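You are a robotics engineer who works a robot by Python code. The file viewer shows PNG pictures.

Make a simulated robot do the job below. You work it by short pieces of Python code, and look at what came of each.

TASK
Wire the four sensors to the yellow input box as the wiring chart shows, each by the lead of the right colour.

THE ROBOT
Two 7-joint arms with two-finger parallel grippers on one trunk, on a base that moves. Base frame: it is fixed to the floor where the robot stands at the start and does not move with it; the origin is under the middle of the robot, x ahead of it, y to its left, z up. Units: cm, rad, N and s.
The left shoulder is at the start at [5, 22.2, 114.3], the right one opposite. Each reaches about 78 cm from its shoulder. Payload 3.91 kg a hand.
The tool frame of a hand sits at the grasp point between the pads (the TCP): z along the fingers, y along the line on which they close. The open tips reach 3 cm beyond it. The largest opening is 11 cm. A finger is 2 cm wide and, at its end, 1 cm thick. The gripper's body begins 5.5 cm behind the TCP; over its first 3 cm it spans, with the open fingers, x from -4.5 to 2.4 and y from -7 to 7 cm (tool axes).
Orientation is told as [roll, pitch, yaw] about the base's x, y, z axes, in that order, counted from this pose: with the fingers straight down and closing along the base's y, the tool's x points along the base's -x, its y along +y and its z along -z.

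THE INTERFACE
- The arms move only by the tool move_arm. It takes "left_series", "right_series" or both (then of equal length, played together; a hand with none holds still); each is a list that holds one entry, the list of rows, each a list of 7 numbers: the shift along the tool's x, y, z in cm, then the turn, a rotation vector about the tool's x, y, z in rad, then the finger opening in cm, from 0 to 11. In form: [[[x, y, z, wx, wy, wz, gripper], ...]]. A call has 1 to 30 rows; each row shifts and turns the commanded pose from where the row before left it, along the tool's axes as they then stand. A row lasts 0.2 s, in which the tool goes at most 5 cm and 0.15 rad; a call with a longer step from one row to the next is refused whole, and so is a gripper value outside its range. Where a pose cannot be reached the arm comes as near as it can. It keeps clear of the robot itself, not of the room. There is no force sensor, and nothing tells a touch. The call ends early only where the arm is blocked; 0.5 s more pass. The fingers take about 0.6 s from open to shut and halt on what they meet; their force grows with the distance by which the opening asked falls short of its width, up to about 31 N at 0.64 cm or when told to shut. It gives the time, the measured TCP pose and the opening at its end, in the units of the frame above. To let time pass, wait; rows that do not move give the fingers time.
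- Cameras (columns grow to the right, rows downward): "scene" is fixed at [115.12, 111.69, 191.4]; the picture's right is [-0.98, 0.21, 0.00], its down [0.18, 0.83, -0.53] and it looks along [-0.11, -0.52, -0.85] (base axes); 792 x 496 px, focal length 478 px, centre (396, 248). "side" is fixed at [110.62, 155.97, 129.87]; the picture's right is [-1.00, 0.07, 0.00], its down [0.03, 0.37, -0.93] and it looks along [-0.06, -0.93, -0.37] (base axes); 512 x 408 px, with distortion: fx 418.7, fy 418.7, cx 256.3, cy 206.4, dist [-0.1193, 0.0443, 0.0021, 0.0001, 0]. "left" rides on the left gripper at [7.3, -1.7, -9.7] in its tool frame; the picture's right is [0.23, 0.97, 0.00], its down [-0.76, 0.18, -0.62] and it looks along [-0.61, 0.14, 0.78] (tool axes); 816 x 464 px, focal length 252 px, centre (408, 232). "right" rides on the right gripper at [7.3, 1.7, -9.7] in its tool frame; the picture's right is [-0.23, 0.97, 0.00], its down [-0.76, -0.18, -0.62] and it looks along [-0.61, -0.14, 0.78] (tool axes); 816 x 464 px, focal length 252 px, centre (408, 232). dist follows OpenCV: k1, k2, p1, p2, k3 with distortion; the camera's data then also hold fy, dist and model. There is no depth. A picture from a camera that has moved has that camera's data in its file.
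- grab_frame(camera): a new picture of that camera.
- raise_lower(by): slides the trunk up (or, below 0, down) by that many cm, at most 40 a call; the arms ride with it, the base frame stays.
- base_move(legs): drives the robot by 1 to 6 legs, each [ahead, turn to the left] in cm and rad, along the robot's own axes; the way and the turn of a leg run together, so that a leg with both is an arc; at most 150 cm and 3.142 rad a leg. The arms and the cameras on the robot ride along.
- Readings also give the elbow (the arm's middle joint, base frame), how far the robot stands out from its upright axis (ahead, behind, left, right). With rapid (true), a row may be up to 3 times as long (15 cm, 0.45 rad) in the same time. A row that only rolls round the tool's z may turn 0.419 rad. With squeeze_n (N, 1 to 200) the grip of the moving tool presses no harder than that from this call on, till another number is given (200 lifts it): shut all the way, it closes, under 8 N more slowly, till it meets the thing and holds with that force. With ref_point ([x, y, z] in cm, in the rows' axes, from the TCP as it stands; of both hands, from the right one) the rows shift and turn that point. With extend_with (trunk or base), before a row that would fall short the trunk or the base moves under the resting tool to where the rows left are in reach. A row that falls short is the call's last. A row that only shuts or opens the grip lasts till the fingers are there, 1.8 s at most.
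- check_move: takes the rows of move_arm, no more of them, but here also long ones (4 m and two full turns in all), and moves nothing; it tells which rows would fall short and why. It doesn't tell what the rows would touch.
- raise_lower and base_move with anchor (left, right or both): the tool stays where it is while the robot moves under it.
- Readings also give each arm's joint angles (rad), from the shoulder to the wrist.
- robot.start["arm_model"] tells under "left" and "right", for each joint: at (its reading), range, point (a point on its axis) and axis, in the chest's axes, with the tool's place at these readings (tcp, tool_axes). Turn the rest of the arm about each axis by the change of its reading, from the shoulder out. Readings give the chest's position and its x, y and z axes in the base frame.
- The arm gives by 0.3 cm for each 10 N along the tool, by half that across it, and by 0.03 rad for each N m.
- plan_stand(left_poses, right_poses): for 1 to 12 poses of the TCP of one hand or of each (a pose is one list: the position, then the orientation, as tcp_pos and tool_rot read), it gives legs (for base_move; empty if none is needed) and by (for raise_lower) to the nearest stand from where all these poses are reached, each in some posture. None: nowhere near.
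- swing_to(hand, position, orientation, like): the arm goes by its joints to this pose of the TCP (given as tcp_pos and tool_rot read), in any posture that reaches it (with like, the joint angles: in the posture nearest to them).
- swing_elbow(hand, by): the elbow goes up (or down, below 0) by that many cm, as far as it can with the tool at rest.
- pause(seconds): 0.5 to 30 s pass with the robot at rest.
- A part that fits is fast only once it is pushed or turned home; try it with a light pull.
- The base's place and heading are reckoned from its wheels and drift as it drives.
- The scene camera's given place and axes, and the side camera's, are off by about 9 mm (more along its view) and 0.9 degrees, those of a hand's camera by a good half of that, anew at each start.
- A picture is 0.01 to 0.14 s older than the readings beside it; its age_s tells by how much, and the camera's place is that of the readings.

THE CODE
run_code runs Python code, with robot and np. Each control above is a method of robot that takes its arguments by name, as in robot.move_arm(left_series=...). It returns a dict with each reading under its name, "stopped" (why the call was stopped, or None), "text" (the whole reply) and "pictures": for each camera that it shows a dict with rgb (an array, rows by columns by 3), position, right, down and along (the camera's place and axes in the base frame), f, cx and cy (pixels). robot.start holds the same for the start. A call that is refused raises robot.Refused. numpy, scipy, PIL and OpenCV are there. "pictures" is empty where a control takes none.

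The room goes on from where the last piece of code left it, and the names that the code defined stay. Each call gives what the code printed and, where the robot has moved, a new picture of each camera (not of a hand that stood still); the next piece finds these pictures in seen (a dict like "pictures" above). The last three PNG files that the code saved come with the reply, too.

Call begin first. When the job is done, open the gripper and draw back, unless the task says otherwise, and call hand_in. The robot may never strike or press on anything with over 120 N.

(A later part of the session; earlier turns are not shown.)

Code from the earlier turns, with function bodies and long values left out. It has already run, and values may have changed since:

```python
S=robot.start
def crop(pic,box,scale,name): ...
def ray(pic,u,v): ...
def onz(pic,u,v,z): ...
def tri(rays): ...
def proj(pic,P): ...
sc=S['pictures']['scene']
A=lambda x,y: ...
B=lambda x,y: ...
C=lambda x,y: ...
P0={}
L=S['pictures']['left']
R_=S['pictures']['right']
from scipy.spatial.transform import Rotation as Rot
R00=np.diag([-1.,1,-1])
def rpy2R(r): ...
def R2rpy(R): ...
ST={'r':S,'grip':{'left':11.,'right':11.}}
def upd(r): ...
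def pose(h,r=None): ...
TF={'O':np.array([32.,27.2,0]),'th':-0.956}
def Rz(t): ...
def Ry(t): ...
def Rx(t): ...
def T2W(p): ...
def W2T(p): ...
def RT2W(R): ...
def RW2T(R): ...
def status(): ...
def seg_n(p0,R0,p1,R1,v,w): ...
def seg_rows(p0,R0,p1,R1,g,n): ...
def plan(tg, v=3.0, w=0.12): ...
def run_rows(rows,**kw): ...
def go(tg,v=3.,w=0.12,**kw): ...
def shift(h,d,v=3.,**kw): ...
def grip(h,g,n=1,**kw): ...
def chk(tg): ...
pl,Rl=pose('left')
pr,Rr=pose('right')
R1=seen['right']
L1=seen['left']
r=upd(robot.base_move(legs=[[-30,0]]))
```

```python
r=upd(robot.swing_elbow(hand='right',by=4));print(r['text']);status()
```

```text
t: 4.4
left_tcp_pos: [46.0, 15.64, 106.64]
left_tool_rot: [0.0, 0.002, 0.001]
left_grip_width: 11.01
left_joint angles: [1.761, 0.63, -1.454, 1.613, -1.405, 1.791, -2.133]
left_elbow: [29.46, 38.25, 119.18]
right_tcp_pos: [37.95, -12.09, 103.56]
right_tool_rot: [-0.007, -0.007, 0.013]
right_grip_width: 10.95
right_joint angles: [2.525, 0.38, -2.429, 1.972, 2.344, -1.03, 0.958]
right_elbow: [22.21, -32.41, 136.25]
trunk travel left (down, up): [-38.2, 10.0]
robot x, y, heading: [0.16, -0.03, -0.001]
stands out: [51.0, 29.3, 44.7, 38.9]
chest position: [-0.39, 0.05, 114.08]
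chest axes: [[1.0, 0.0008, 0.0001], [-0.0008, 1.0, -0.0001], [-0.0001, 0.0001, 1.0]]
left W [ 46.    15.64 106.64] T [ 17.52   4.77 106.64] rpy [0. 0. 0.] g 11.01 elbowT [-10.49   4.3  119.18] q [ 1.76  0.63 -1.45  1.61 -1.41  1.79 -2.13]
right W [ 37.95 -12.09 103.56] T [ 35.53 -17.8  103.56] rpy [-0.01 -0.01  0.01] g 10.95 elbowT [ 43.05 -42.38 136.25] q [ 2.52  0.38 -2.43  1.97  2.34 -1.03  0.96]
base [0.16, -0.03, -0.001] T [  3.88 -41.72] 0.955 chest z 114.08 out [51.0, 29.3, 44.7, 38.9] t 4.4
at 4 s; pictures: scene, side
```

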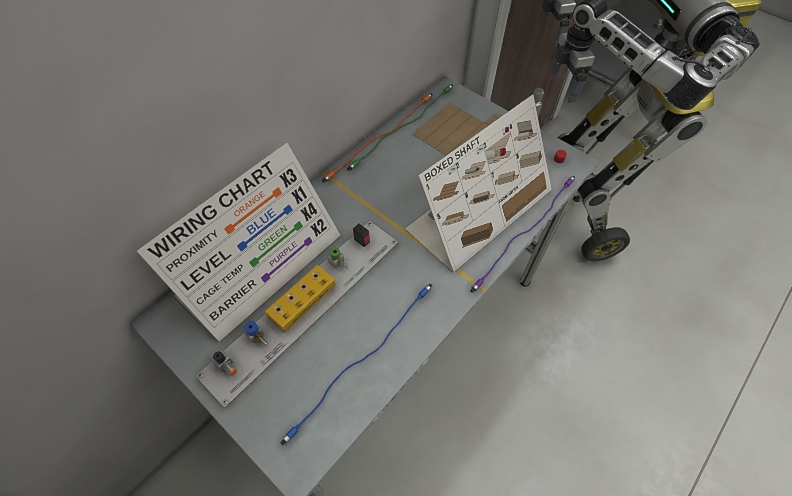

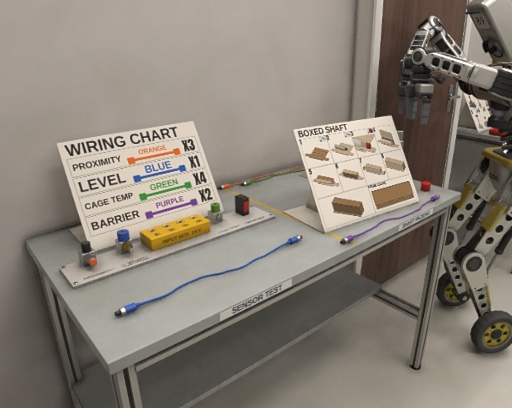

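```python
r=upd(robot.base_move(legs=[[-12,0]]));status()
if not r['stopped']:
    r=upd(robot.base_move(legs=[[-18,0]]));status()
```

```text
left W [ 33.81  15.68 106.47] T [ 10.45  -5.17 106.47] rpy [0. 0. 0.] g 11.01 elbowT [-17.25  -5.52 119.09] q [ 1.76  0.63 -1.45  1.61 -1.41  1.79 -2.13]
right W [ 25.79 -12.08 103.55] T [ 28.51 -27.73 103.55] rpy [-0.01 -0.01  0.01] g 10.95 elbowT [ 35.74 -51.97 136.01] q [ 2.52  0.38 -2.43  1.97  2.34 -1.03  0.96]
base [-12.5, 0.39, 0.0] T [ -3.77 -51.82] 0.956 chest z 114.0 out [51.0, 29.3, 44.7, 38.9] t 5.9
left W [ 15.81  15.63 106.64] T [  0.11 -19.9  106.64] rpy [0. 0. 0.] g 11.01 elbowT [-28.   -20.38 119.01] q [ 1.76  0.63 -1.45  1.61 -1.41  1.79 -2.13]
right W [  7.59 -12.11 103.53] T [ 18.03 -42.61 103.53] rpy [-0.01 -0.01  0.01] g 10.95 elbowT [ 25.25 -66.46 136.12] q [ 2.52  0.38 -2.43  1.97  2.34 -1.03  0.96]
base [-30.67, -0.41, 0.0] T [-13.59 -67.12] 0.956 chest z 114.07 out [51.0, 29.3, 44.7, 38.9] t 7.7
at 8 s; pictures: scene, right, left, side
```

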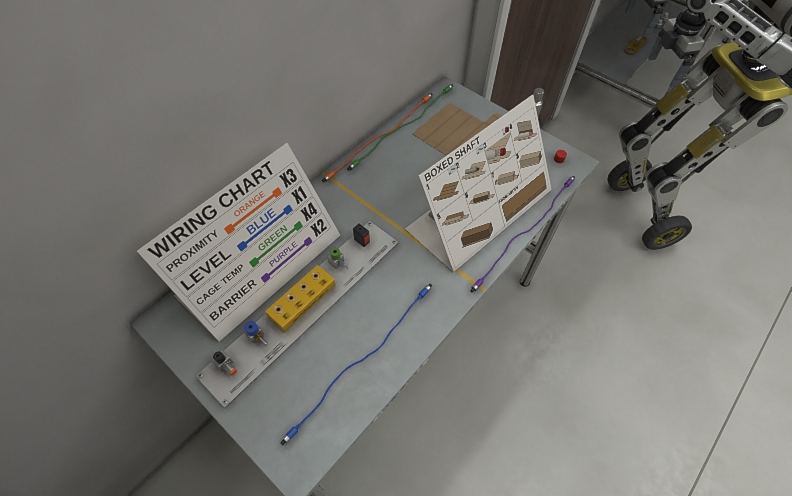

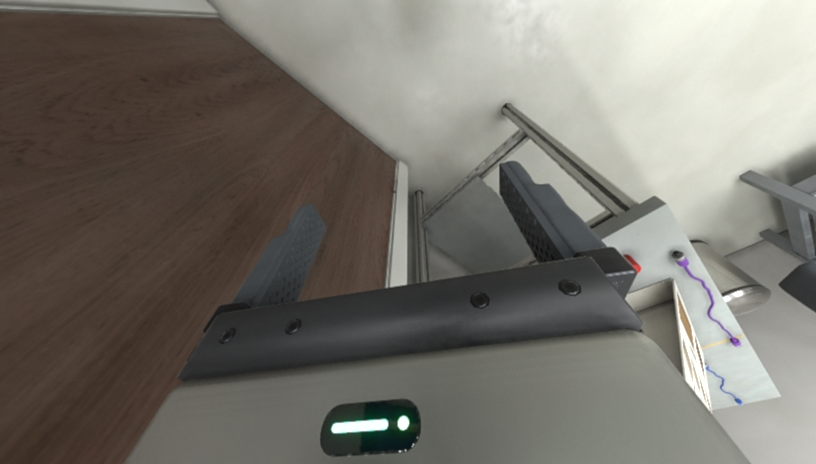

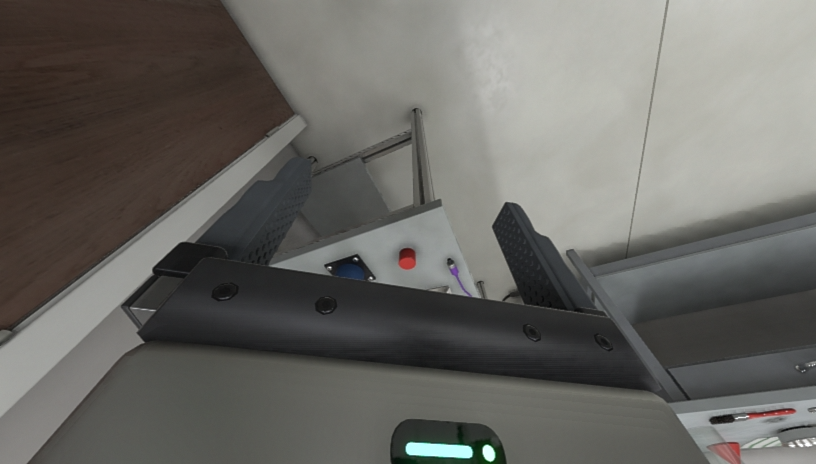

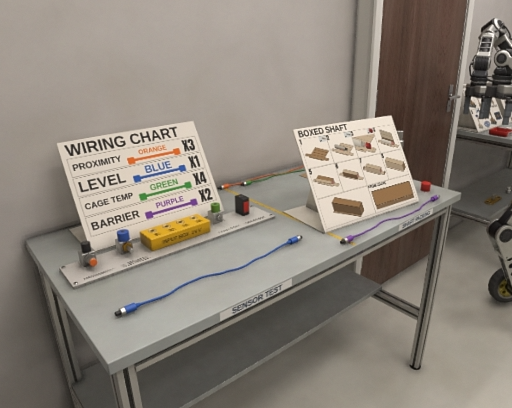

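```python
R2=seen['right'];L2=seen['left']
for n,pic,uv,z in [('bench leg',R2,(742,177),0),('bench leg2',R2,(762,235),0),('bench leg L',L2,(571,251),0),('bin foot',R2,(697,243),0),('tbl leg',R2,(506,107),0),('tbl leg L',L2,(416,110),0),('tbl leg FL',L2,(480,283),0),('door far',R2,(218,16),0),('door near',R2,(397,161),0)]:
    p=onz(pic,*uv,z);print(n,p,W2T(p))
for n,rs in [('FR corner',[ray(R2,665,203),ray(L2,442,205)]),('FL corner',[ray(R2,780,396),ray(sc,306,498)]),('bench corner',[ray(L2,668,413),ray(L1,697,440),ray(L,713,460)]),('bench corner2',[ray(L1,766,370),ray(L,792,398)]),('purple',[ray(R2,677,253),ray(L2,450,260),ray(L,558,100)])]:
    p,e=tri(rs);print(n,p,W2T(p),np.round(e,2))
for k,p in P0.items(): print(k,W2T(p))
AM=S['arm_model']
def fk(h,q):
    m=AM[h];Rr=np.eye(3);t=np.zeros(3);pts=[];axs=[]
    for i in range(7):
        pt=Rr@np.array(m['point'][i])+t;ax=Rr@np.array(m['axis'][i]);ax/=np.linalg.norm(ax)
        pts.append(pt);axs.append(ax)
        Q=Rot.from_rotvec(ax*(q[i]-m['at'][i])).as_matrix()
        Rr=Q@Rr;t=Q@(t-pt)+pt
    return Rr@np.array(m['tcp'])+t,Rr@np.array(m['tool_axes']).T,np.array(pts),np.array(axs)
def chest(r=None):
    r=r or ST['r'];return np.array(r['chest position']),np.array(r['chest axes']).T
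for h in('left','right'):
    p,R,pts,axs=fk(h,ST['r'][h+'_joint angles']);c,Rc=chest()
    print(c+Rc@p,pose(h)[0],c+Rc@pts[3],ST['r'][h+'_elbow'])
crop(R2,(600,150,816,420),5,'a.png')
```

```text
bench leg [ 90.04 134.53   0.  ] [-54.2  109.32   0.  ]
bench leg2 [134.35 167.04   0.  ] [-55.21 164.27   0.  ]
bench leg L [ 90.29 138.31  -0.  ] [-57.14 111.7   -0.  ]
bin foot [133.52 133.96   0.  ] [-28.65 144.51   0.  ]
tbl leg [33.57 22.52  0.  ] [ 4.73 -1.42  0.  ]
tbl leg L [33.18 23.21  0.  ] [ 3.94 -1.34  0.  ]
tbl leg FL [131.88  94.86   0.  ] [  2.34 120.62   0.  ]
door far [-16.88 -74.01   0.  ] [ 54.49 -98.31   0.  ]
door near [ 46.57 -26.82   0.  ] [ 52.53 -19.25   0.  ]
FR corner [30.94 25.37 77.81] [ 0.89 -1.93 77.81] [0.06 0.06]
FL corner [131.58  98.98  78.14] [ -1.2  122.74  78.14] [0.21 0.21]
bench corner [ 93.15 105.66  95.28] [-28.82  95.21  95.28] [15.88  8.44  7.72]
bench corner2 [ 87.91 126.65  85.16] [-49.   103.03  85.16] [0.52 0.52]
purple [41.28 29.99 80.16] [ 3.08  9.19 80.16] [0.47 0.35 0.3 ]
tbl far-left corner [ 60.33 125.41  79.08]
plate FL [ 25.82 121.9   80.29]
plate FR [25.82 63.01 81.73]
plate BL [ 35.93 122.23  80.74]
blue tip L [ 10.11 118.08  80.41]
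blue tip R [10.75 67.16 81.5 ]
purple tip L [ 1.74 61.29 81.74]
purple tip R [ 2.23 11.31 82.38]
orange tip L [56.98 61.77 81.68]
green tip L [54.49 53.68 82.04]
prox [ 33.38 115.77  86.49]
level [ 33.39 106.38  86.74]
temp [33.68 78.66 86.91]
barrier [33.62 69.46 87.14]
X1 [33.01 98.77 84.82]
X2 [33.11 94.57 84.78]
X3 [33.04 90.41 84.87]
X4 [33.07 86.31 84.89]
chart TL [ 54.08 113.65 106.36]
chart TR [ 54.05  72.4  106.95]
chart2 TL [ 23.65  58.64 107.05]
chart2 TR [ 19.36  18.   107.39]
chart2 BL [ 9.04 59.78 80.96]
chart2 BR [ 4.75 19.12 81.55]
tbl FR corner [-0.05 -0.02 81.76]
red cap [ 9.55  7.58 84.68]
[ 15.78  15.54 106.69] [ 15.81  15.63 106.64] [ -0.85  38.2  119.06] [-0.8, 38.32, 119.01]
[  7.72 -12.13 103.47] [  7.59 -12.11 103.53] [ -8.03 -32.05 136.13] [-7.73, -31.76, 136.12]
at 8 s; pictures: a.png
```

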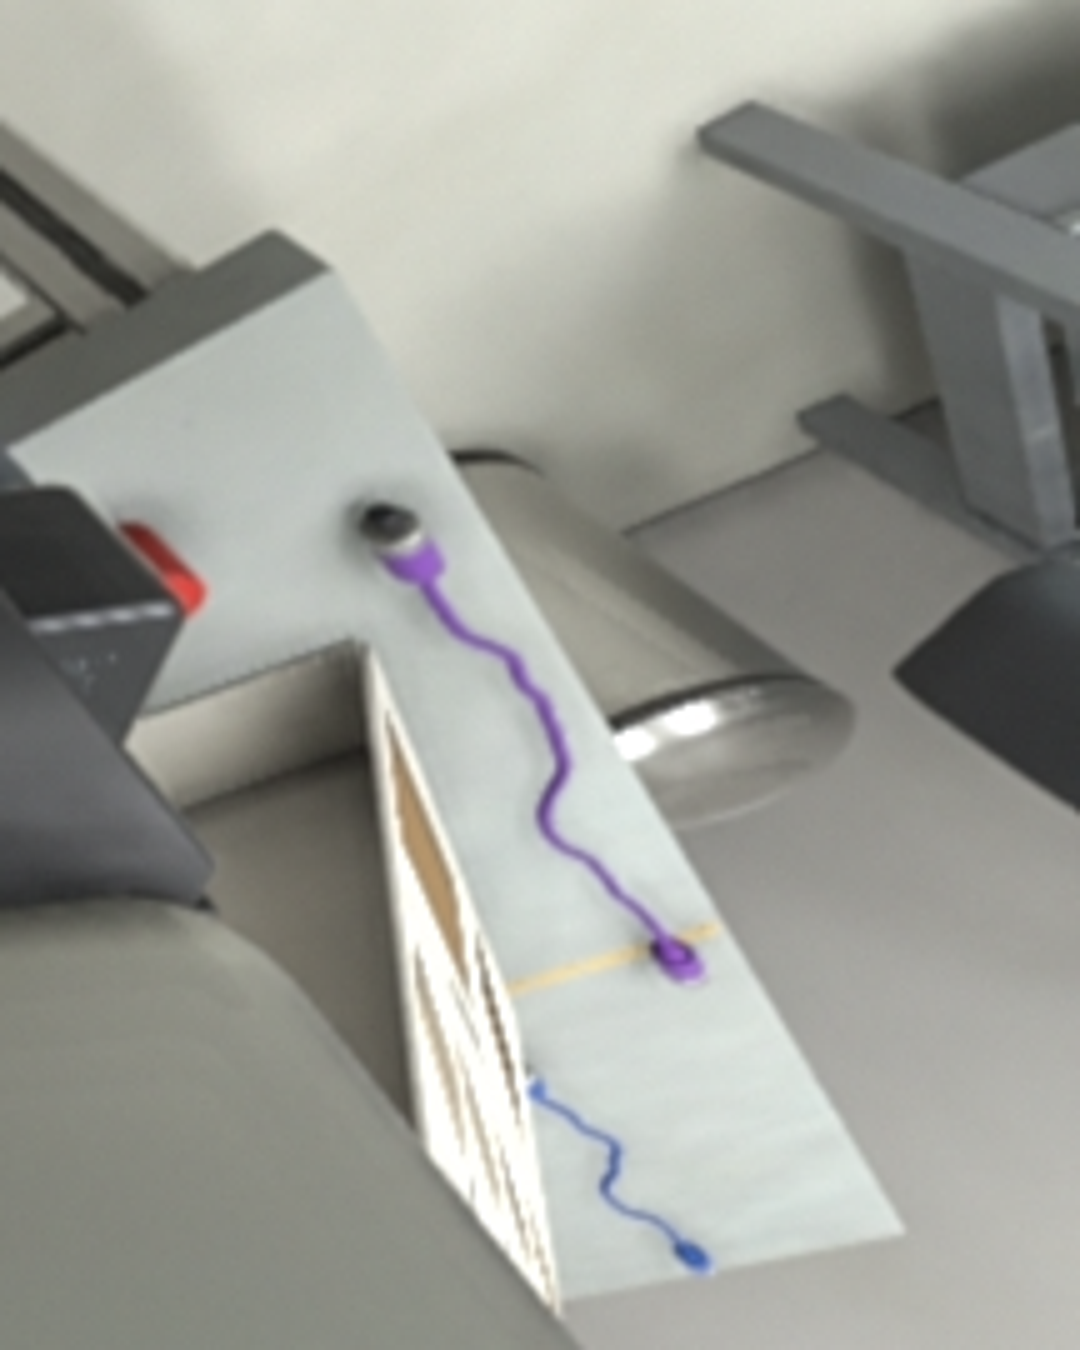

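```python
def jac(h,q):
    p,R,pts,axs=fk(h,q)
    J=np.zeros((6,7))
    for i in range(7):
        J[:3,i]=np.cross(axs[i],p-pts[i])/100;J[3:,i]=axs[i]
    return p,R,J,pts
def track(h,q,p1,R1,n=20,W=None):
    q=np.array(q,float);p0,R0,_,_=fk(h,q);rv=Rot.from_matrix(R0.T@R1).as_rotvec();out=[]
    lo,hi=np.array(AM[h]['range']).T
    for k in range(1,n+1):
        pt=p0+(p1-p0)*k/n;Rt=R0@Rot.from_rotvec(rv*k/n).as_matrix()
        for it in range(5):
            p,R,J,pts=jac(h,q)
            e=np.r_[(pt-p)/100,Rot.from_matrix(Rt@R.T).as_rotvec()]
            dq=J.T@np.linalg.solve(J@J.T+1e-6*np.eye(6),e)
            q=np.clip(q+np.clip(dq,-.3,.3),lo,hi)
        out.append(q.copy())
    return out
for h,q1 in [('left',[1.761,0.63,-1.454,1.613,-1.405,1.792,-2.133]),('right',[2.34,0.534,-2.19,1.97,2.131,-1.213,1.112])]:
    p1,R1_,_,_=fk(h,q1)
    print(track(h,AM[h]['at'],p1,R1_)[-1],np.array(q1))
```

```text
[ 1.73  0.63 -1.41  1.61 -1.43  1.82 -2.13] [ 1.76  0.63 -1.45  1.61 -1.41  1.79 -2.13]
[ 2.44  0.46 -2.32  1.97  2.23 -1.12  1.04] [ 2.34  0.53 -2.19  1.97  2.13 -1.21  1.11]
at 8 s; pictures: none, as the robot has not moved
```

```python
def baseT():
    b=ST['r']['robot x, y, heading'];c=ST['r']['chest position']
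    p=W2T([b[0],b[1],0]);return p[0],p[1],b[2]-TF['th']
def wrap(a): return (a+np.pi)%(2*np.pi)-np.pi
def turn_to(hd):
    d=wrap(hd-baseT()[2])
    if abs(d)>0.01: return upd(robot.base_move(legs=[[0,float(d)]]))
    return ST['r']
def drive_to(a,b,back=False):
    x,y,h=baseT();d=np.hypot(a-x,b-y);hd=np.arctan2(b-y,a-x)+(np.pi if back else 0)
    r=turn_to(hd)
    if r.get('stopped'): return r
    return upd(robot.base_move(legs=[[float(-d if back else d),0]]))
r=upd(robot.raise_lower(by=9));
r=upd(robot.swing_elbow(hand='left',by=10));status()
r=drive_to(-62,20);status()
```

```text
left W [ 15.7   15.43 115.74] T [  0.21 -20.1  115.74] rpy [0. 0. 0.] g 11.01 elbowT [-28.35 -24.27 137.97] q [ 2.22  0.55 -2.11  1.61 -1.03  1.41 -2.27]
right W [  7.65 -12.16 112.42] T [ 18.11 -42.59 112.42] rpy [-0.01 -0.01  0.01] g 10.95 elbowT [ 25.54 -67.17 145.19] q [ 2.52  0.38 -2.43  1.97  2.34 -1.03  0.96]
base [-30.93, 0.2, -0.003] T [-14.24 -66.98] 0.953 chest z 123.08 out [51.1, 29.3, 43.5, 39.0] t 10.7
left W [ 20.32 139.31 115.63] T [-98.32  55.12 115.63] rpy [-0.    0.    1.11] g 11.01 elbowT [-107.36   27.73  138.16] q [ 2.22  0.55 -2.1   1.61 -1.03  1.42 -2.27]
right W [ 41.43 119.79 112.49] T [-70.2   61.11 112.49] rpy [-0.01 -0.01  1.12] g 10.95 elbowT [-45.24  56.85 145.03] q [ 2.52  0.38 -2.43  1.97  2.34 -1.03  0.96]
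base [13.29, 90.67, 1.112] T [-62.64  21.32] 2.068 chest z 123.28 out [51.0, 29.3, 43.6, 38.9] t 19.4
at 19 s; pictures: scene, right, left, side
```

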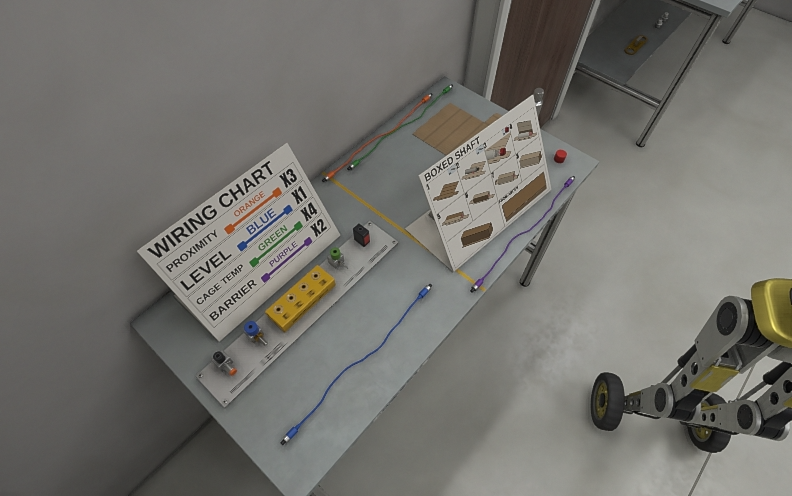

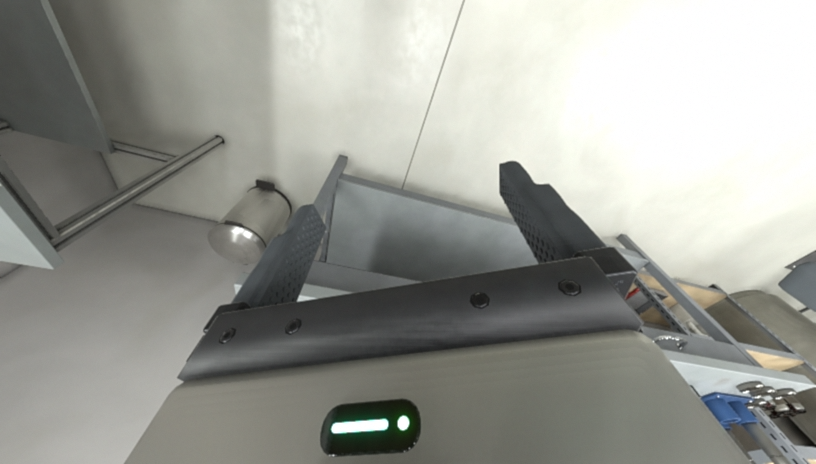

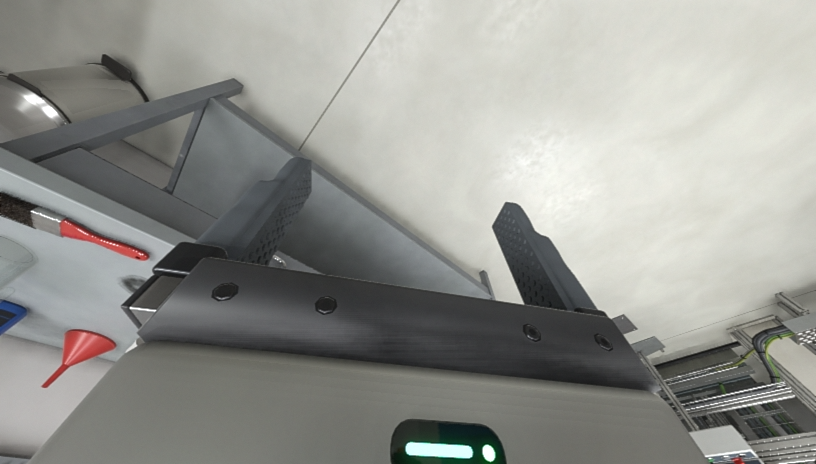

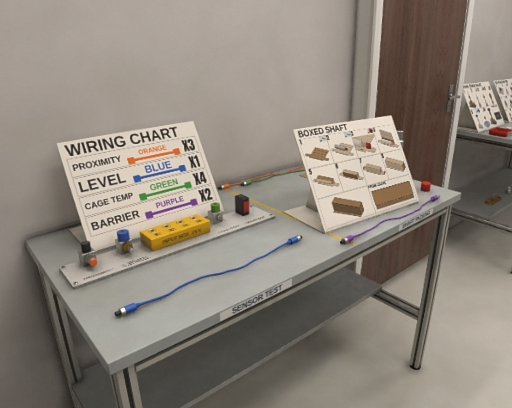

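```python
R3=seen['right'];L3=seen['left']
for n,pic,uv,z in [('tbl leg FL',R3,(219,139),0),('bench leg',R3,(343,157),0),('bench leg L',L3,(238,84),0),('bin pedal',R3,(265,184),0),('FL corner',R3,(54,268),78.3),('bench corner',R3,(234,287),85)]:
    p=onz(pic,*uv,z);print(n,W2T(p))
def ik1(h,q,p1,R1,iters=80,qref=None):
    q=np.array(q,float);lo,hi=np.array(AM[h]['range']).T
    for it in range(iters):
        p,R,J,pts=jac(h,q)
        e=np.r_[(p1-p)/100,Rot.from_matrix(R1@R.T).as_rotvec()]
        Ji=J.T@np.linalg.inv(J@J.T+1e-5*np.eye(6))
        dq=Ji@e
        if qref is not None and it<iters-10: dq+=(np.eye(7)-Ji@J)@(qref(q))*0.3
        q=np.clip(q+dq*min(1,.4/(np.abs(dq).max()+1e-9)),lo,hi)
    p,R,pts,_=fk(h,q)
    return q,np.linalg.norm(p-p1)+30*np.linalg.norm(Rot.from_matrix(R1@R.T).as_rotvec()),pts
def iks(h,p1,R1,n=14,seed=0):
    rng=np.random.default_rng(seed);lo,hi=np.array(AM[h]['range']).T;mid=(lo+hi)/2;out=[]
    for k in range(n):
        q,e,pts=ik1(h,mid+(hi-lo)*rng.uniform(-.4,.4,7),p1,R1,qref=lambda q:(mid-q)/(hi-lo)**2*16)
        if e<0.2 and not any(np.abs(q-o[0]).max()<0.2 for o in out): out.append((q,pts,np.minimum(q-lo,hi-q).min()))
    return sorted(out,key=lambda o:-o[2])
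def RfromZX(z,x):
    z=np.array(z,float);z/=np.linalg.norm(z);x=np.array(x,float);x=x-z*(x@z);x/=np.linalg.norm(x)
    return np.stack([x,np.cross(z,x),z],1)
al=np.radians(15)
Rins=RfromZX([np.cos(al),0,-np.sin(al)],[0,0,1])
for h,s in(('left',1),('right',-1)):
    for n,p,R in [('pick',[35,s*25,82-114],RfromZX([0,s*np.sin(al),-np.cos(al)],[0,-s,0])),('ins',[56,s*15,87-114],Rins),('look',[48,s*15,105-114],RfromZX([.5,0,-.866],[1,0,0]))]:
        print(h,n)
        for q,pts,m in iks(h,np.array(p,float),R): print('  ',q,'elbow',pts[3],round(m,2))
```

```text
tbl leg FL [  8.4  119.32   0.  ]
bench leg [-50.15 111.77   0.  ]
bench leg L [-50.28 111.71   0.  ]
bin pedal [-11.31 138.78   0.  ]
FL corner [  5.83 124.92  78.3 ]
bench corner [-42.2 110.   85. ]
left pick
   [ 1.11  0.95 -1.53  2.08 -2.08  1.65 -0.41] elbow [21.95 45.29 -8.38] 0.35
left ins
   [ 0.65  0.63 -1.14  1.78 -0.45 -1.01 -1.69] elbow [ 20.79  38.3  -19.54] 0.74
   [ 0.31  0.4  -0.65  1.78  2.66  0.83  1.02] elbow [ 15.09  32.58 -26.09] 0.21
left look
   [ 1.58  0.75 -1.32  2.   -1.96  1.62  1.19] elbow [28.11 41.07  0.67] 0.39
   [ 1.49  0.73 -1.21  2.    1.14 -1.69 -1.98] elbow [28.44 40.62 -1.26] 0.32
right pick
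   [ 1.11  0.95 -1.53  2.08 -2.08  1.65 -0.41] elbow [ 21.95 -45.29  -8.38] 0.35
right ins
   [ 0.65  0.63 -1.14  1.78 -0.45 -1.01 -1.69] elbow [ 20.8  -38.29 -19.54] 0.74
   [ 0.31  0.4  -0.65  1.78  2.65  0.83  1.02] elbow [ 15.1  -32.57 -26.09] 0.21
right look
   [ 1.58  0.75 -1.32  2.   -1.96  1.62  1.19] elbow [ 28.12 -41.06   0.67] 0.39
   [ 1.49  0.73 -1.21  2.    1.14 -1.69 -1.98] elbow [ 28.45 -40.61  -1.26] 0.32
at 19 s; pictures: none, as the robot has not moved
```

```python
def rel2W(p,R):
    c,Rc=chest();hd=ST['r']['robot x, y, heading'][2]
    return c+Rz(hd)@np.array(p,float),Rz(hd)@R
def W2rel(p,R):
    c,Rc=chest();return Rc.T@(np.array(p,float)-c),Rc.T@R
def swing(h,p,R,like=None):
    kw={} if like is None else {'like':[float(x) for x in like]}
    return upd(robot.swing_to(hand=h,position=[float(x) for x in p],orientation=[float(x) for x in R2rpy(R)],**kw))
Rlook=RfromZX([.6,0,-.8],[1,0,0])
for h,s in(('left',1),('right',-1)):
    p,R=rel2W([46,s*17,-9],Rlook)
    try: r=swing(h,p,R,[1.58,0.75,-1.32,2.,-1.96,1.62,1.19])
    except robot.Refused as e: print(h,e)
status()
```

```text
left W [ 18.64 139.65 114.26] T [-99.57  53.95 114.26] rpy [-0.    0.64 -2.03] g 11.01 elbowT [-113.58   23.61  122.83] q [ 1.56  0.87 -1.3   2.18 -2.05  1.6   1.24]
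right W [ 49.28 124.84 114.37] T [-69.79  70.43 114.37] rpy [-0.    0.64 -2.03] g 10.95 elbowT [-36.6   65.26 122.96] q [ 1.56  0.86 -1.3   2.17 -2.05  1.6   1.24]
base [13.3, 90.69, 1.112] T [-62.65  21.34] 2.068 chest z 122.66 out [48.6, 29.3, 50.3, 50.1] t 30.1
at 30 s; pictures: scene, right, left, side
```

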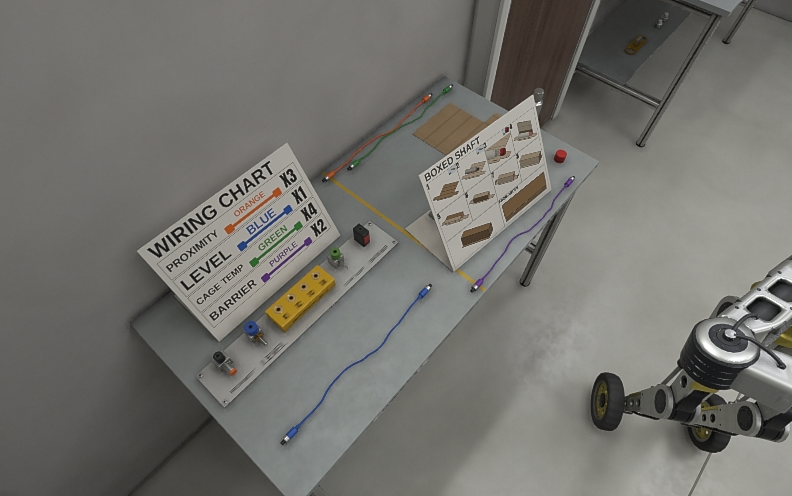

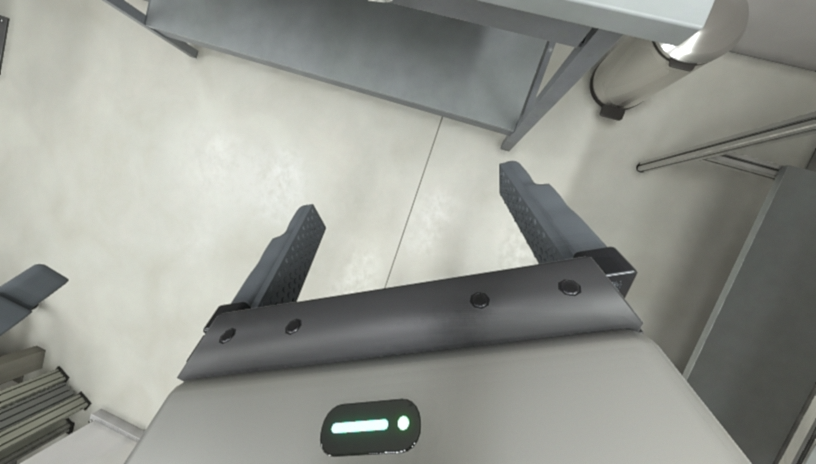

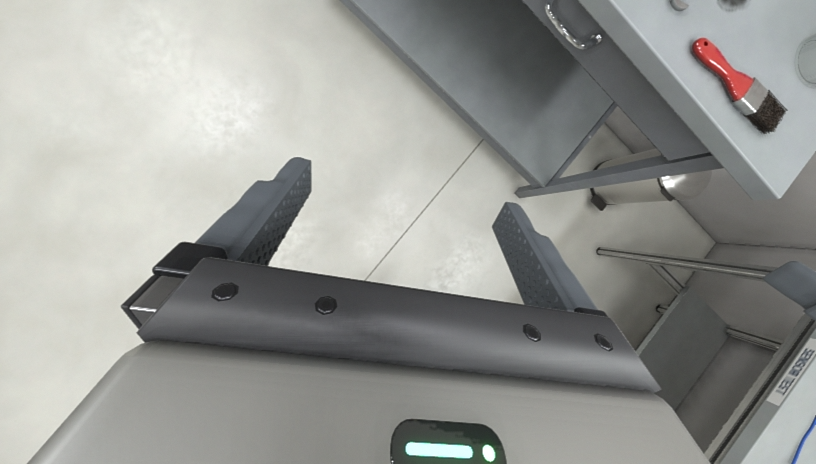

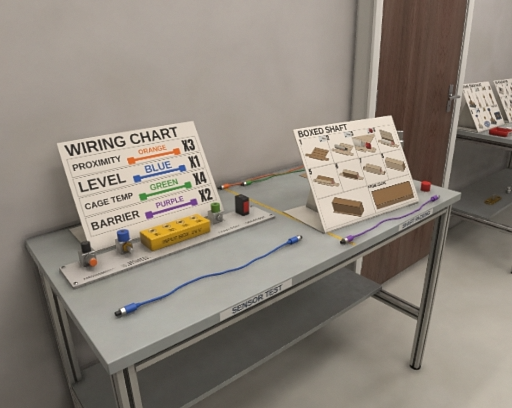

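```python
R4=seen['right'];L4=seen['left']
for n,pic,uv,z in [('tbl leg FL',R4,(640,168),0),('tbl leg FL',L4,(599,251),0),('bench leg',R4,(507,146),0),('bench leg L',L4,(520,193),0)]:
    p=onz(pic,*uv,z);print(n,W2T(p))
p,e=tri([ray(R4,702,31),ray(L4,779,198),ray(R3,234,287)]);print('bench corner',W2T(p),e)
# wheel hub seen by the scene camera
print(W2T(onz(seen['scene'],600,402,10)),W2T(onz(seen['scene'],700,437,10)))
print(W2T(onz(sc,606,247,10)))
```

```text
tbl leg FL [  6.77 119.83   0.  ]
tbl leg FL [  7.64 119.51   0.  ]
bench leg [-50.92 113.81   0.  ]
bench leg L [-50.21 113.71   0.  ]
bench corner [-44.93 104.08  88.64] [0.17478530421033756, 0.17077337243475893, 0.24641162275999823]
[-45.74  31.14  10.  ] [-78.45  17.86  10.  ]
[-12.96 -31.49  10.  ]
at 30 s; pictures: none, as the robot has not moved
```

```python
TF['O']=T2W([4.5,0,0])
r=drive_to(-33,79);status()
if not r['stopped']:
    r=turn_to(0.1);status()
```

```text
left W [124.68 120.27 114.16] T [-27.07 129.39 114.16] rpy [-0.    0.64 -3.04] g 11.01 elbowT [-60.26 124.89 123.16] q [ 1.56  0.87 -1.3   2.18 -2.05  1.6   1.24]
right W [128.33  86.5  114.21] T [  2.62 112.89 114.21] rpy [-0.    0.64 -3.04] g 10.95 elbowT [ 16.21  82.14 123.08] q [ 1.56  0.86 -1.3   2.17 -2.05  1.6   1.24]
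base [81.01, 98.35, 0.101] T [-34.35  81.07] 1.057 chest z 122.77 out [48.6, 29.3, 50.2, 50.1] t 37.3
left W [124.56  76.59 114.24] T [  8.54 104.1  114.24] rpy [-0.    0.64  2.32] g 11.01 elbowT [-15.03 127.96 123.19] q [ 1.56  0.87 -1.3   2.18 -2.05  1.6   1.24]
right W [ 99.87  53.42 114.31] T [ 13.23  70.57 114.31] rpy [-0.    0.64  2.32] g 10.95 elbowT [ -3.07  41.29 123.18] q [ 1.56  0.87 -1.3   2.17 -2.05  1.6   1.24]
base [81.15, 98.38, -0.816] T [-34.3   81.21] 0.14 chest z 122.77 out [48.6, 29.3, 50.2, 50.1] t 40.3
at 40 s; pictures: scene, right, left, side
```

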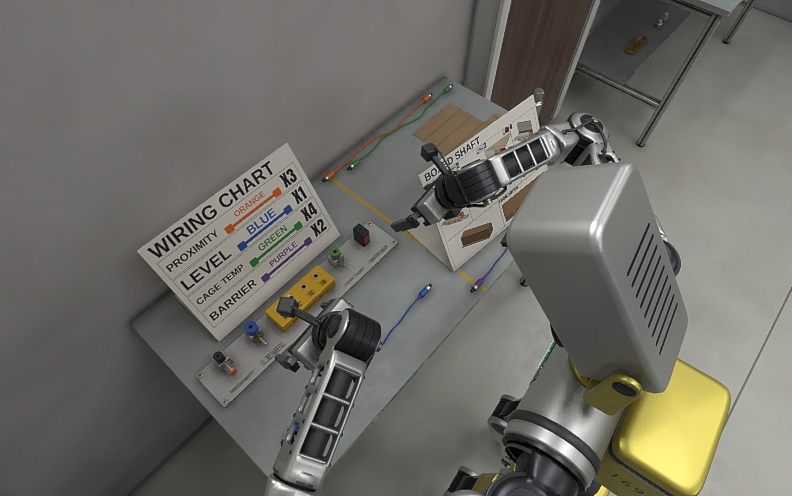

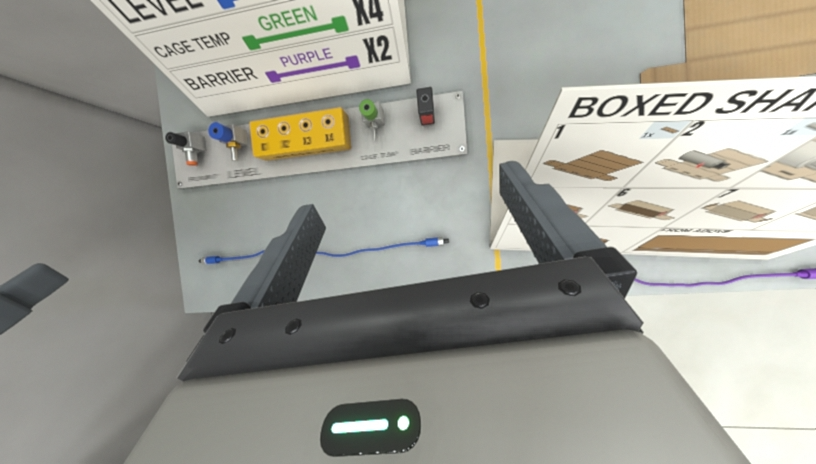

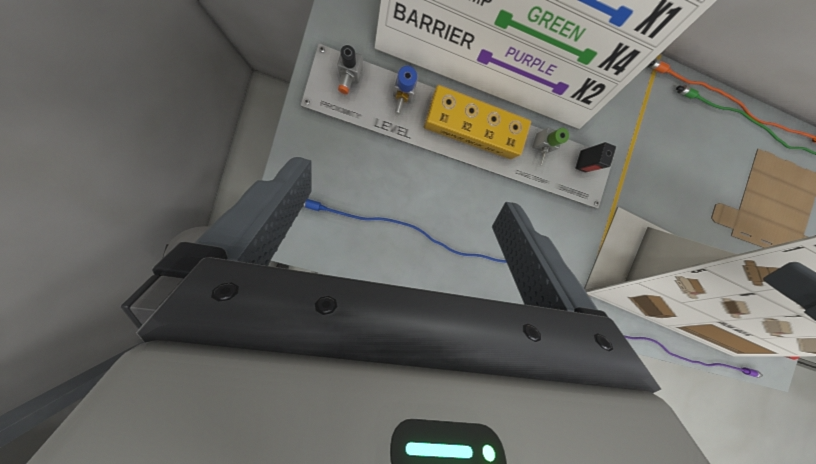

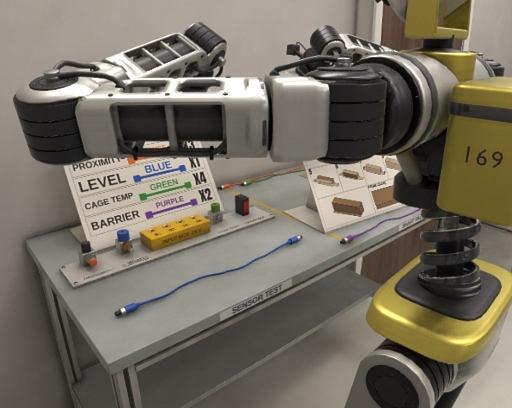

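```python
R5=seen['right'];L5=seen['left']
for n,a,b in [('screwFL',(306,102),(179.5,185)),('screwFR',(596,204),(461.5,149)),('screwBR',None,(459,96)),('X1',(448,102),(262.5,132)),('X4',(515,127),(328,121.5)),('prox',(348,51),(170,137)),('level',(407,75),(215,131)),('temp',(564,135),(367,108)),('barrier',(606,152),(424,97.5)),('signBL',(584,291),(491,249)),('tblFL',None,(184,313))]:
    if a is None: print(n,W2T(onz(R5,*b,79)));continue
    p,e=tri([ray(L5,*a),ray(R5,*b)]);print(n,W2T(p),np.round(e,2))
crop(L5,(290,30,630,220),4,'a.png');crop(R5,(150,70,490,210),4,'b.png');crop(L5,(630,40,816,180),6,'c.png')
```

```text
screwFL [ 23.6  122.61  81.07] [0.22 0.22]
screwFR [25.56 65.2  81.54] [0.11 0.11]
screwBR [35.86 65.1  79.  ]
X1 [ 30.95 100.23  84.73] [0.13 0.13]
X4 [31.47 87.73 84.77] [0.08 0.08]
prox [ 31.06 117.18  86.7 ] [0.2 0.2]
level [ 31.21 107.86  86.73] [0.18 0.18]
temp [32.   80.07 87.12] [0.18 0.18]
barrier [32.73 71.01 86.49] [0.02 0.02]
signBL [ 8.18 60.72 80.58] [0.09 0.09]
tblFL [ -4.24 126.4   79.  ]
at 40 s; pictures: a.png, b.png, c.png
```

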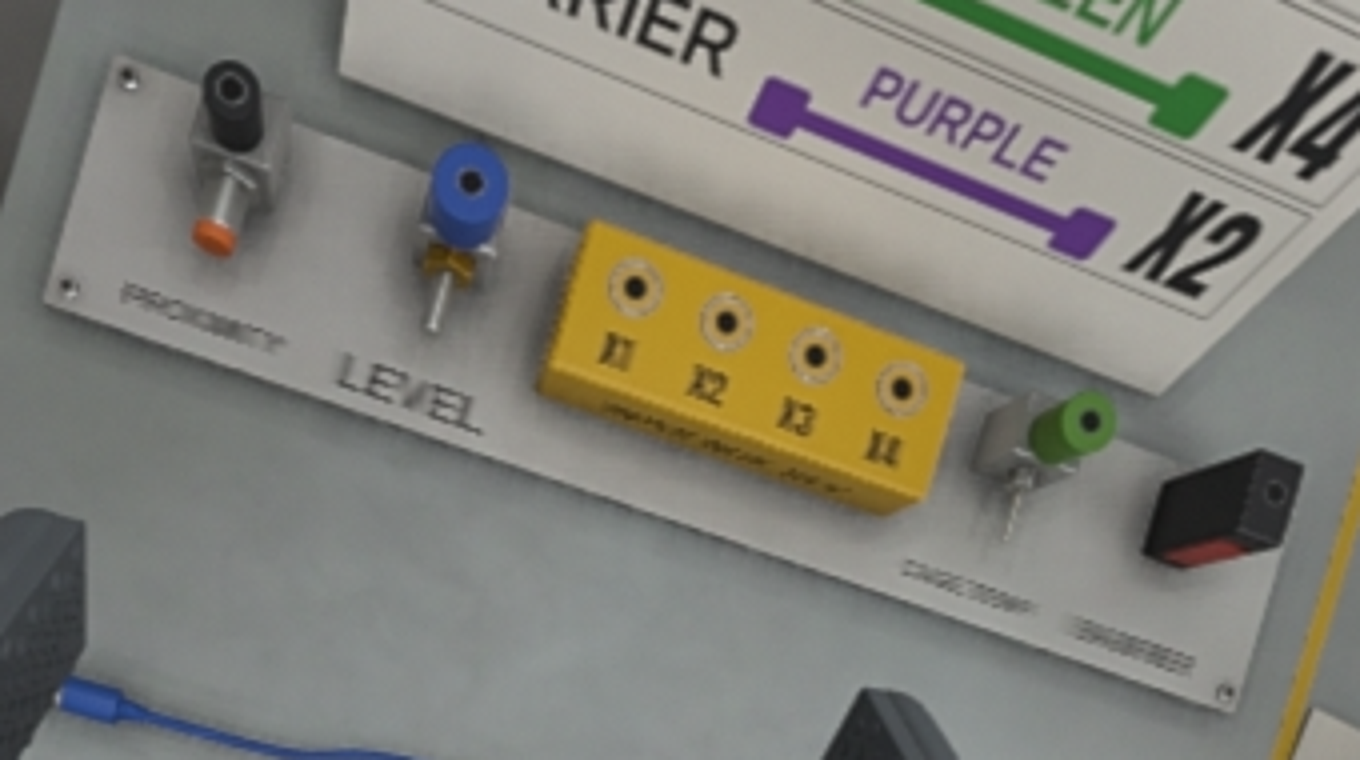

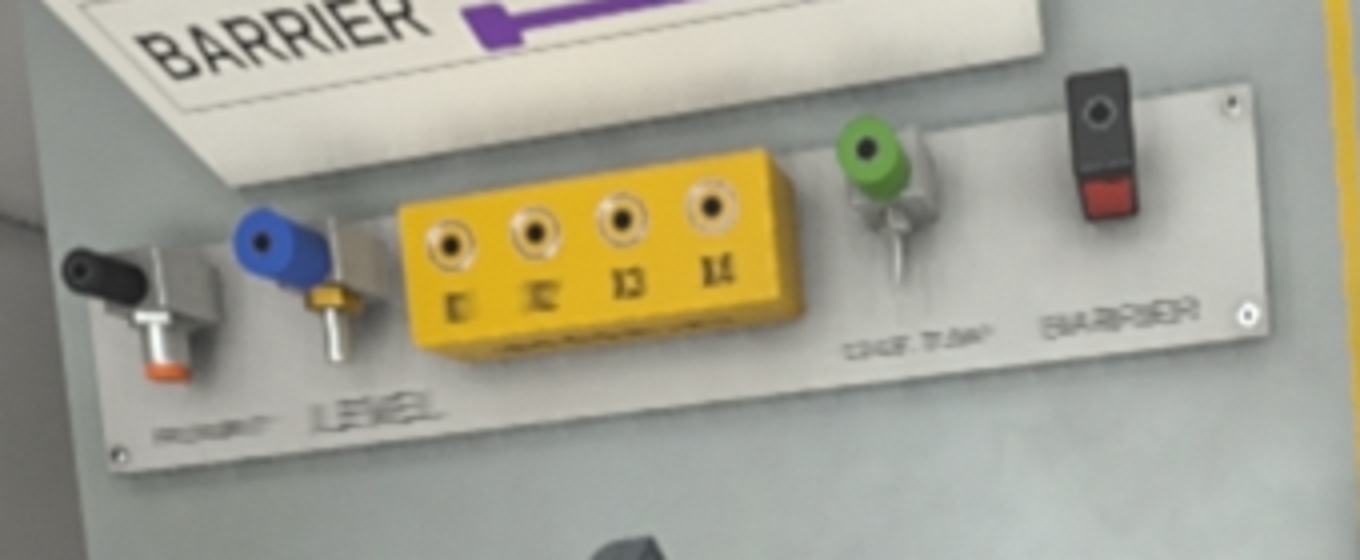

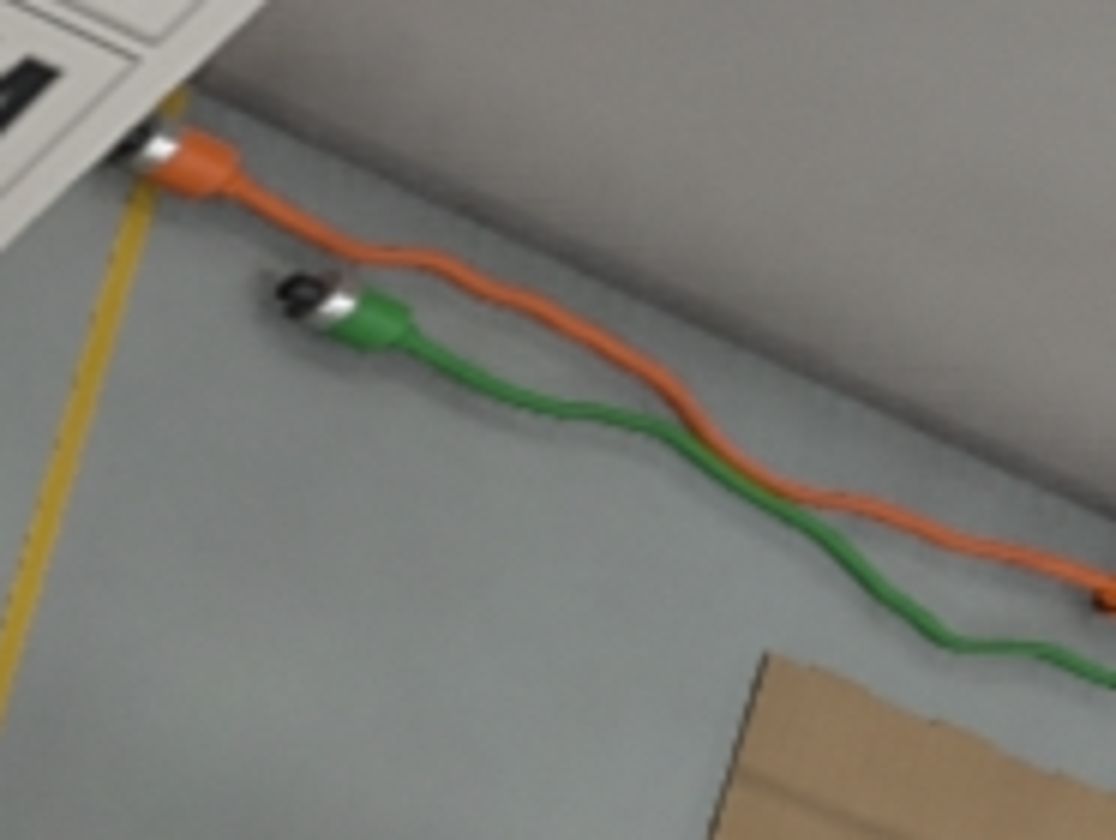

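```python
def refit(Wpts,Tpts):
    # set TF (yaw + xy) so that world points map to given table coordinates
    Wp=np.array(Wpts)[:,:2];Tp=np.array(Tpts)[:,:2];wc=Wp.mean(0);tc=Tp.mean(0)
    H=(Tp-tc).T@(Wp-wc);th=np.arctan2(H[0,1]-H[1,0],H[0,0]+H[1,1])
    TF['th']=th;TF['O']=np.r_[wc-Rz(th)[:2,:2]@tc,0]
refit([T2W([31.06,117.18,0]),T2W([32.73,71.01,0])],[[33,116],[33,69.8]])
print(TF);status()
r=upd(robot.base_move(legs=[[10,-0.1]]));status()
```

```text
{'O': array([35.96, 21.7 ,  0.  ]), 'th': np.float64(-0.9198450882746544)}
left W [124.56  76.59 114.24] T [ 10.02 103.74 114.24] rpy [-0.    0.64  2.32] g 11.01 elbowT [-12.68 128.44 123.19] q [ 1.56  0.87 -1.3   2.18 -2.05  1.6   1.24]
right W [ 99.87  53.42 114.31] T [ 13.49  70.06 114.31] rpy [-0.    0.64  2.32] g 10.95 elbowT [ -3.86  41.39 123.18] q [ 1.56  0.87 -1.3   2.17 -2.05  1.6   1.24]
base [81.15, 98.38, -0.816] T [-33.61  82.41] 0.104 chest z 122.77 out [48.6, 29.3, 50.2, 50.1] t 40.3
left W [128.74  65.19 114.3 ] T [ 21.63 100.16 114.3 ] rpy [0.   0.65 2.23] g 11.01 elbowT [  1.43 126.9  123.19] q [ 1.56  0.87 -1.3   2.18 -2.05  1.6   1.24]
right W [101.87  44.37 114.31] T [ 21.91  66.17 114.31] rpy [-0.    0.64  2.23] g 10.95 elbowT [  2.04  39.31 123.  ] q [ 1.56  0.86 -1.3   2.17 -2.05  1.6   1.24]
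base [86.94, 91.4, -0.907] T [-24.55  82.79] 0.013 chest z 122.71 out [48.6, 29.3, 50.2, 50.1] t 41.9
at 42 s; pictures: scene, right, left, side
```

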